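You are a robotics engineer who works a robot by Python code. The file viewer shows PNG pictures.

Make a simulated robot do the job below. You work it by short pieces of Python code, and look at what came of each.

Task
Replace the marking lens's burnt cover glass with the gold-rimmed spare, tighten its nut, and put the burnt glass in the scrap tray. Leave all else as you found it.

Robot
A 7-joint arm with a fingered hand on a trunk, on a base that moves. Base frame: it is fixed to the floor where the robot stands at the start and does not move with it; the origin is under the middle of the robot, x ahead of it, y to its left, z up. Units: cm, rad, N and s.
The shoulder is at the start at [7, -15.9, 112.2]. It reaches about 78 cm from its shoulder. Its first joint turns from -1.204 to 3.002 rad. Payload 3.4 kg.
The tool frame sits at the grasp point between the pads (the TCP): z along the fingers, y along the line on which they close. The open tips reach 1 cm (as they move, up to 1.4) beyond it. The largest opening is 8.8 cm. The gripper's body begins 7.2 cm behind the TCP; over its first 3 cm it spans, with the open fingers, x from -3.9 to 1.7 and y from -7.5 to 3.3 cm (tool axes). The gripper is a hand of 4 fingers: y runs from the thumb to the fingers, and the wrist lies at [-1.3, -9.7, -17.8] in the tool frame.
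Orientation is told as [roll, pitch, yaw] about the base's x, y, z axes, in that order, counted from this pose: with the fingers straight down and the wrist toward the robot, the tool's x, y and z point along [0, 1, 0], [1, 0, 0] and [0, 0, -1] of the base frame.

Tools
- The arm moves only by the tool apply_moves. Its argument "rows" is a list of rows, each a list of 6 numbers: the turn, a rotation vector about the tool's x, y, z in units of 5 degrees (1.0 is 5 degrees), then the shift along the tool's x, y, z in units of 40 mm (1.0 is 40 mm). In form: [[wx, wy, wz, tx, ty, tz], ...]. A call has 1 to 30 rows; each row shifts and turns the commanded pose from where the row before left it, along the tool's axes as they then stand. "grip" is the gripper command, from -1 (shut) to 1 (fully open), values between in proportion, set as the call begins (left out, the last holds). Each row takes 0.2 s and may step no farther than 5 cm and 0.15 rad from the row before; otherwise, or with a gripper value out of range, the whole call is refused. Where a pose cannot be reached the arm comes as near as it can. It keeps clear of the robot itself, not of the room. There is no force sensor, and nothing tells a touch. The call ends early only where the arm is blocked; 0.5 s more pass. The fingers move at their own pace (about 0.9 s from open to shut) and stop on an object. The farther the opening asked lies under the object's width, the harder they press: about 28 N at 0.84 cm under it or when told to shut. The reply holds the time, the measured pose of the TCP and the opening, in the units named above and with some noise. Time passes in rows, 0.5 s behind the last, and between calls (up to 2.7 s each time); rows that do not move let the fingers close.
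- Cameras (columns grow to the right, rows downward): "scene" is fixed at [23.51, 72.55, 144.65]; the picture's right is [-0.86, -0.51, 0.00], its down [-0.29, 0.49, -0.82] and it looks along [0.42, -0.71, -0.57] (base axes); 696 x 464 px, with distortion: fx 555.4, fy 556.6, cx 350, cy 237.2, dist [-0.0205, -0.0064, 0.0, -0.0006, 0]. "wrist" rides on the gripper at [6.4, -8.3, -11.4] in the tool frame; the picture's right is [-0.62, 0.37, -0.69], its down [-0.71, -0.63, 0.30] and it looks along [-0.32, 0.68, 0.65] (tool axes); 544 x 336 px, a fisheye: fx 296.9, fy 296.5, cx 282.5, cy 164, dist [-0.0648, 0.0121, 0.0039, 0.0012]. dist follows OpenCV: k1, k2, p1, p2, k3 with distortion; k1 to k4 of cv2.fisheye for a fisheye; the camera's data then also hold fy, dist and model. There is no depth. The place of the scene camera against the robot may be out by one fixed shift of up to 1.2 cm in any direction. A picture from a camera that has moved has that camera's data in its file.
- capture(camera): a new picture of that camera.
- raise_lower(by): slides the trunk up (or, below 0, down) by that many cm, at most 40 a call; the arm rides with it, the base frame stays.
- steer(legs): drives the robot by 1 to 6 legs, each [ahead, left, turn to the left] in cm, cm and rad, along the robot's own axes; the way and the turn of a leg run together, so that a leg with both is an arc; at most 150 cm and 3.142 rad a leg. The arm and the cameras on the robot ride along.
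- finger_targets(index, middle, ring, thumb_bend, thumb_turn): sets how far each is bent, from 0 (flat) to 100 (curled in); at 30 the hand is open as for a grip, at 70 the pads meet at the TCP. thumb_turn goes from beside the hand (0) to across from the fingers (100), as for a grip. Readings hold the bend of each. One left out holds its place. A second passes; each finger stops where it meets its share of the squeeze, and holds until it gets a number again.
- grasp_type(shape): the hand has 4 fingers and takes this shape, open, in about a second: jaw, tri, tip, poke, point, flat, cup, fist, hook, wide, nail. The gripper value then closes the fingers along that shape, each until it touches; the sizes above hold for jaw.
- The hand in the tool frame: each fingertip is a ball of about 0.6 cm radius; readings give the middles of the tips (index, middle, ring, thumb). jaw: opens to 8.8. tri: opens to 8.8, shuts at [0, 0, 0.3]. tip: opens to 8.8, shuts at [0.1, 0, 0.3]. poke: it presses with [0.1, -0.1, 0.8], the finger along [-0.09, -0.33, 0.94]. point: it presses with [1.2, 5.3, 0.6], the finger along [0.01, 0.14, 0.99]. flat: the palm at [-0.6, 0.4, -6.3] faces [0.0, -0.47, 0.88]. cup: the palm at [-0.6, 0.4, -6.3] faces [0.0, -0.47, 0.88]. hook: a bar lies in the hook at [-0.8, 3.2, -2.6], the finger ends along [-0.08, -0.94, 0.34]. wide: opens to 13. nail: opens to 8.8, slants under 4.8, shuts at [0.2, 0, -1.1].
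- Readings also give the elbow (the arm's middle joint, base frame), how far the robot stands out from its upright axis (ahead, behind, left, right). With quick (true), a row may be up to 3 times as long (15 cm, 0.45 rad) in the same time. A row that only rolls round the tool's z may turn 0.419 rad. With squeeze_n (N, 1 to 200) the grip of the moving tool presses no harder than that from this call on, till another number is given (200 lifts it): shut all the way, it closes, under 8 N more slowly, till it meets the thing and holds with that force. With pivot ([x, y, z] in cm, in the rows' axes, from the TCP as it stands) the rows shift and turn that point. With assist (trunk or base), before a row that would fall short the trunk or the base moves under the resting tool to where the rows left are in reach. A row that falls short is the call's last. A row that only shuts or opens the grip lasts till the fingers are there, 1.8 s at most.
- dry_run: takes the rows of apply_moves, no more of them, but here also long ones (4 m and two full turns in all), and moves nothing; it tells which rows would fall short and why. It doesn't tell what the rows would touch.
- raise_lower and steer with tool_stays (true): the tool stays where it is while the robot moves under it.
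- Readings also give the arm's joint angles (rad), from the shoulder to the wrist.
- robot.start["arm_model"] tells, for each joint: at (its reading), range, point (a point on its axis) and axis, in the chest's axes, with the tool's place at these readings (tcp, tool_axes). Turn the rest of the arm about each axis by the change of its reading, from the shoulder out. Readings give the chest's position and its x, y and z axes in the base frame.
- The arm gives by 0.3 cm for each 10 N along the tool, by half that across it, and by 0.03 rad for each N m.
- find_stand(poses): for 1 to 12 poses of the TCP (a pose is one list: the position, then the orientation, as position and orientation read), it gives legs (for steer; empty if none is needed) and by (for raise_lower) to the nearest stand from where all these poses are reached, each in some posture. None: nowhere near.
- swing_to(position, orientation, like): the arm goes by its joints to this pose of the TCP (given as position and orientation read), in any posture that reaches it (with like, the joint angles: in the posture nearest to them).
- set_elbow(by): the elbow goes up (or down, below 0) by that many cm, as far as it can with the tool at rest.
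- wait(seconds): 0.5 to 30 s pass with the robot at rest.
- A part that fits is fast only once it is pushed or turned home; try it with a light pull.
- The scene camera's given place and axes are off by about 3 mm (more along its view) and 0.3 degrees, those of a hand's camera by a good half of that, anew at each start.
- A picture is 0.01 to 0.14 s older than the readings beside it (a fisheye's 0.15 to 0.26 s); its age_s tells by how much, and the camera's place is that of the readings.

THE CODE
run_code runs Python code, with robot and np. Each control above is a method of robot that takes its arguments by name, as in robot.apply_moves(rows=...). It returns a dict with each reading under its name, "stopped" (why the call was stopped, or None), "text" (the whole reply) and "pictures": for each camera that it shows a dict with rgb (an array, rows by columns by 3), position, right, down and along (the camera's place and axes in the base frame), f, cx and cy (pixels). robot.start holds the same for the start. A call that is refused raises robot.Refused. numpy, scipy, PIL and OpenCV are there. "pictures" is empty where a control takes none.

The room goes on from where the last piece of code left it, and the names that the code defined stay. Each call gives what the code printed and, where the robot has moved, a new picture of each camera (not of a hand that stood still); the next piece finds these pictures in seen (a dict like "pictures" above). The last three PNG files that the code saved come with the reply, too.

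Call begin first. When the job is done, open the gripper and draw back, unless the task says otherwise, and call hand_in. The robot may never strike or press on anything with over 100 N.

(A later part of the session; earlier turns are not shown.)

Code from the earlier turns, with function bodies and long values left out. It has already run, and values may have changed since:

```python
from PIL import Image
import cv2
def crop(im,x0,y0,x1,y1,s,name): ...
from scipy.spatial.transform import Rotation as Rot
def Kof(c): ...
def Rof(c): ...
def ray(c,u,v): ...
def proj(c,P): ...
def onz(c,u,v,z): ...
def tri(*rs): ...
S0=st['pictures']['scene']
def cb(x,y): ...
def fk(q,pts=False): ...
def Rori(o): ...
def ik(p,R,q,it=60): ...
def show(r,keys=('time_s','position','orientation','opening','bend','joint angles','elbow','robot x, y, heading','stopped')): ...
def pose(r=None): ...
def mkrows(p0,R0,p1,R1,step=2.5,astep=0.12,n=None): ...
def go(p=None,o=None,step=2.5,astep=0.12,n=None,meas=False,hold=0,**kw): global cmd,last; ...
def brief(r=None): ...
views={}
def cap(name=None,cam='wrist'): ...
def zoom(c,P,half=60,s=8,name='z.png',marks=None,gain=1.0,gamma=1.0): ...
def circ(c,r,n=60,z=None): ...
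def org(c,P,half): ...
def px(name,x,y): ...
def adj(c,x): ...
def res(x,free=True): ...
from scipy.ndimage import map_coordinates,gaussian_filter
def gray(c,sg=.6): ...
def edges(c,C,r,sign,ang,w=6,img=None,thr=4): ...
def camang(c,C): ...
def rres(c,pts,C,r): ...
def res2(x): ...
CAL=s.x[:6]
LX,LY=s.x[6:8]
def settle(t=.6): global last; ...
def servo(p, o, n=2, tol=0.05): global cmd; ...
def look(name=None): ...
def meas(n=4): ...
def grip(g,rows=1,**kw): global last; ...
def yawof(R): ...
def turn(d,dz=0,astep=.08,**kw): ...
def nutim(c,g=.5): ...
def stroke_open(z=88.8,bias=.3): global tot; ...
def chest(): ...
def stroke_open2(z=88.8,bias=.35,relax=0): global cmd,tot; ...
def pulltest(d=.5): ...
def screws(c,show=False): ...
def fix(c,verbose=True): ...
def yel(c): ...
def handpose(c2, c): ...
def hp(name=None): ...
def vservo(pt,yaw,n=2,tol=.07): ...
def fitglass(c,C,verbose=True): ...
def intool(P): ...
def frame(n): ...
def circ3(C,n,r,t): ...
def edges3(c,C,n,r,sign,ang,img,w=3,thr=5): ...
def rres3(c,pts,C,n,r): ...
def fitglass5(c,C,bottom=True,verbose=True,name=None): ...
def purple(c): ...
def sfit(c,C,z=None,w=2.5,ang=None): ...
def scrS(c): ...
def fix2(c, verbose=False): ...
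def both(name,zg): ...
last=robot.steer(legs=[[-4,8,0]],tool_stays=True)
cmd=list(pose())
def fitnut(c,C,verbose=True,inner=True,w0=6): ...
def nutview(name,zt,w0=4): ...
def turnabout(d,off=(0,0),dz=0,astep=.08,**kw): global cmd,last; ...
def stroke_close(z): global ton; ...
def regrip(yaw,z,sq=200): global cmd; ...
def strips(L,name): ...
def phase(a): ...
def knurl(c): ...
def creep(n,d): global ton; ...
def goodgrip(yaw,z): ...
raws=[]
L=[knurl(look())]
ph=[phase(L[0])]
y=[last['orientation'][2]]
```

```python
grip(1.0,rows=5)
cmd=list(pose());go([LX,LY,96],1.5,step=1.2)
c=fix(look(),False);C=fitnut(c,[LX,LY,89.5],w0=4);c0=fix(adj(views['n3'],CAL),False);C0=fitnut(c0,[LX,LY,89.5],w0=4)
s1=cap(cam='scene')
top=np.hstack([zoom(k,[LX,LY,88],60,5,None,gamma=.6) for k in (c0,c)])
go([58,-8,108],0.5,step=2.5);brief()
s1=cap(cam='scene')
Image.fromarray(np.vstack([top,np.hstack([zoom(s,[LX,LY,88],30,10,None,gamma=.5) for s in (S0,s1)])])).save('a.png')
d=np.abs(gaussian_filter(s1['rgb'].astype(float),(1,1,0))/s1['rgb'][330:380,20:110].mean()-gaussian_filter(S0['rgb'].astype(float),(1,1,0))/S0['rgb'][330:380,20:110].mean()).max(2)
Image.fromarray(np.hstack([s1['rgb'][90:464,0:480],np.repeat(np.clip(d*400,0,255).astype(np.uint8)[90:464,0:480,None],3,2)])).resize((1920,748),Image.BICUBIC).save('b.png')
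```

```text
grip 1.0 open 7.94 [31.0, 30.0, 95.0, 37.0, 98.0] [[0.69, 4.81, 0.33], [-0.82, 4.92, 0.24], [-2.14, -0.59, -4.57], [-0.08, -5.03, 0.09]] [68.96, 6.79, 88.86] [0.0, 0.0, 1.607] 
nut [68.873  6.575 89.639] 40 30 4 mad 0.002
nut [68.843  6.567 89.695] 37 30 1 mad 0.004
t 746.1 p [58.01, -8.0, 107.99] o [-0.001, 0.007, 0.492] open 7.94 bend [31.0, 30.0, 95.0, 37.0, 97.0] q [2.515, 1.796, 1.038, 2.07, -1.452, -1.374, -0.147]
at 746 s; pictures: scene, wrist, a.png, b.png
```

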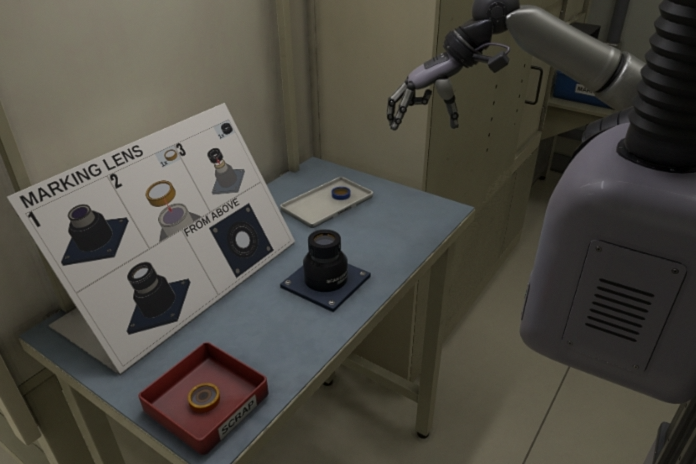

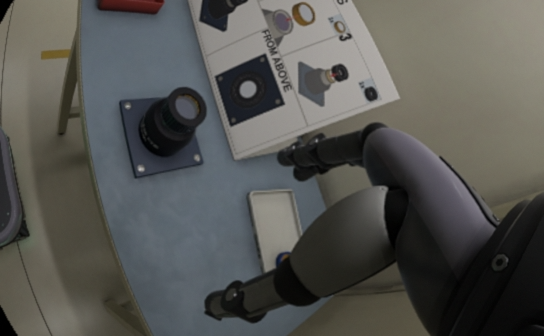

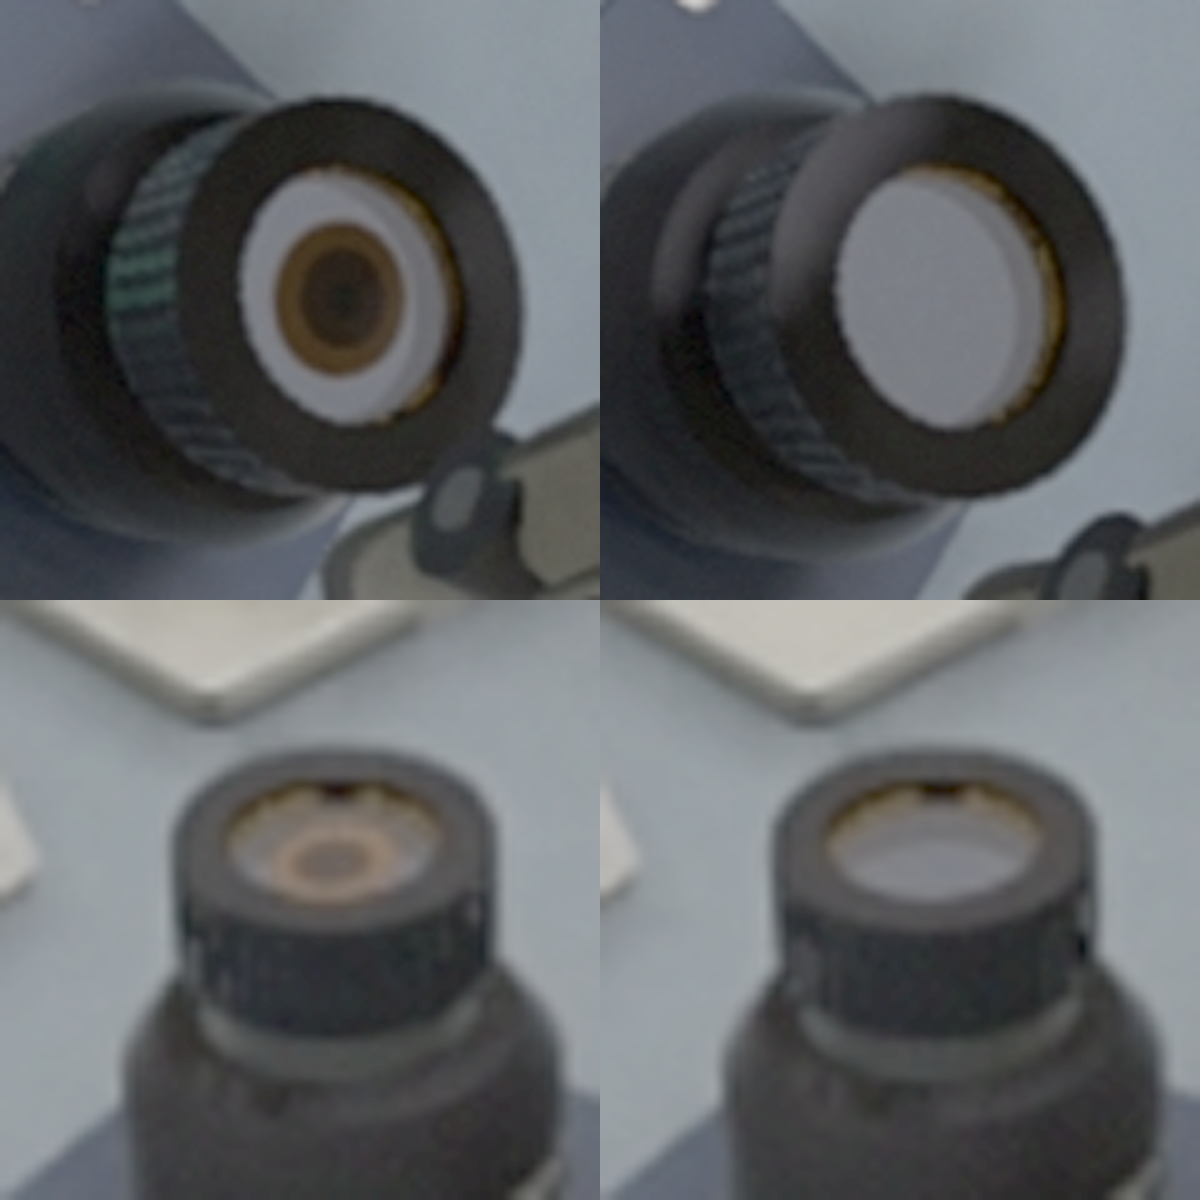

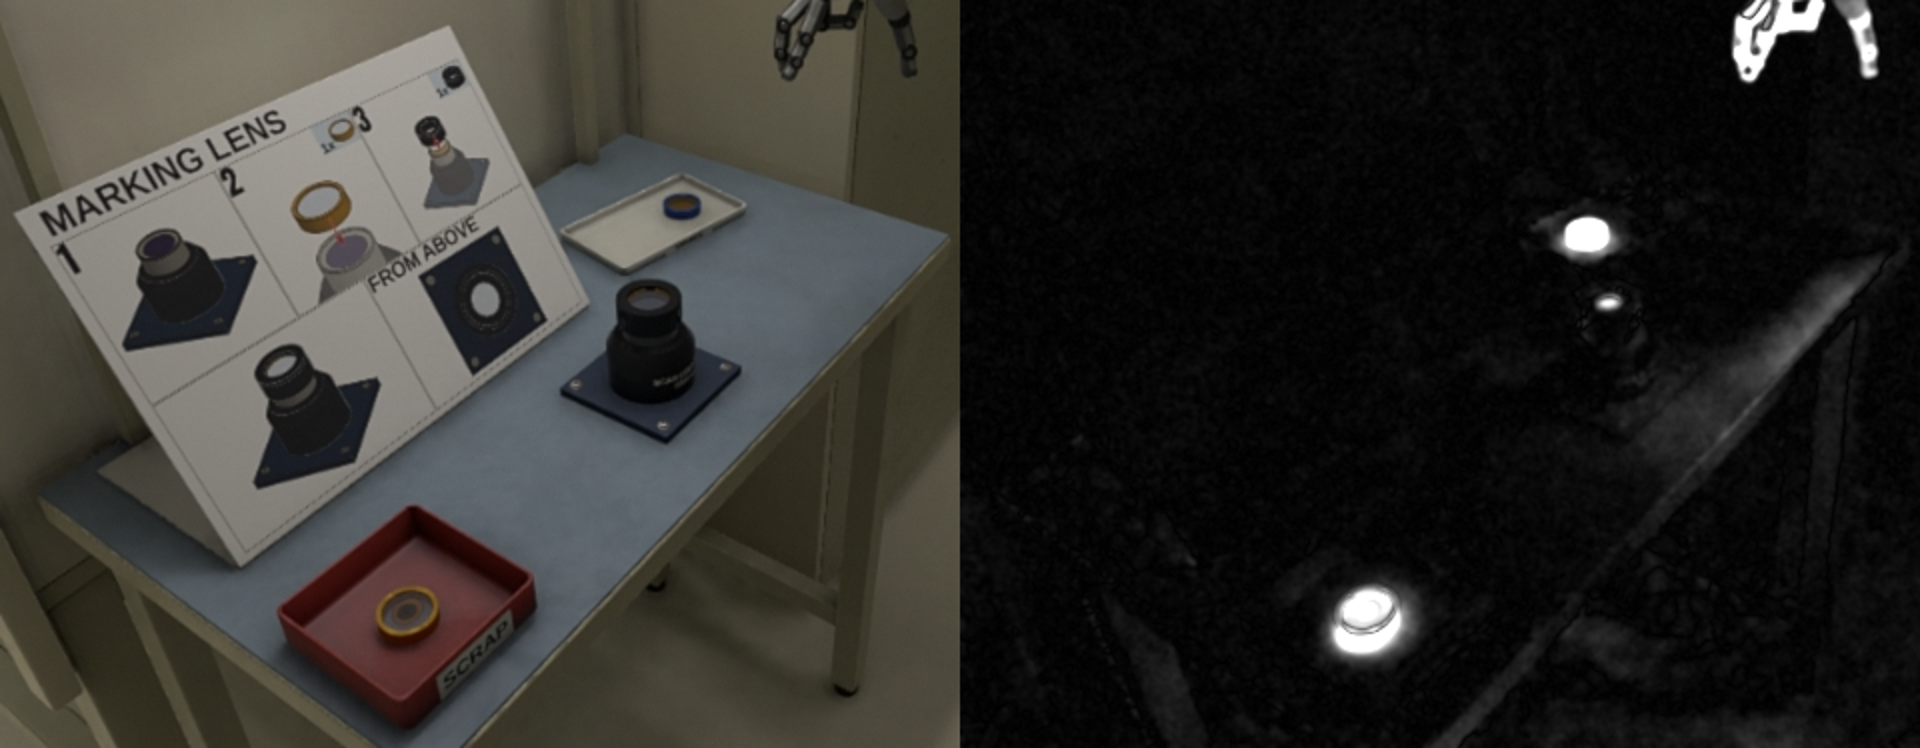

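Request:
hand_in()

```text
Handed in.
```

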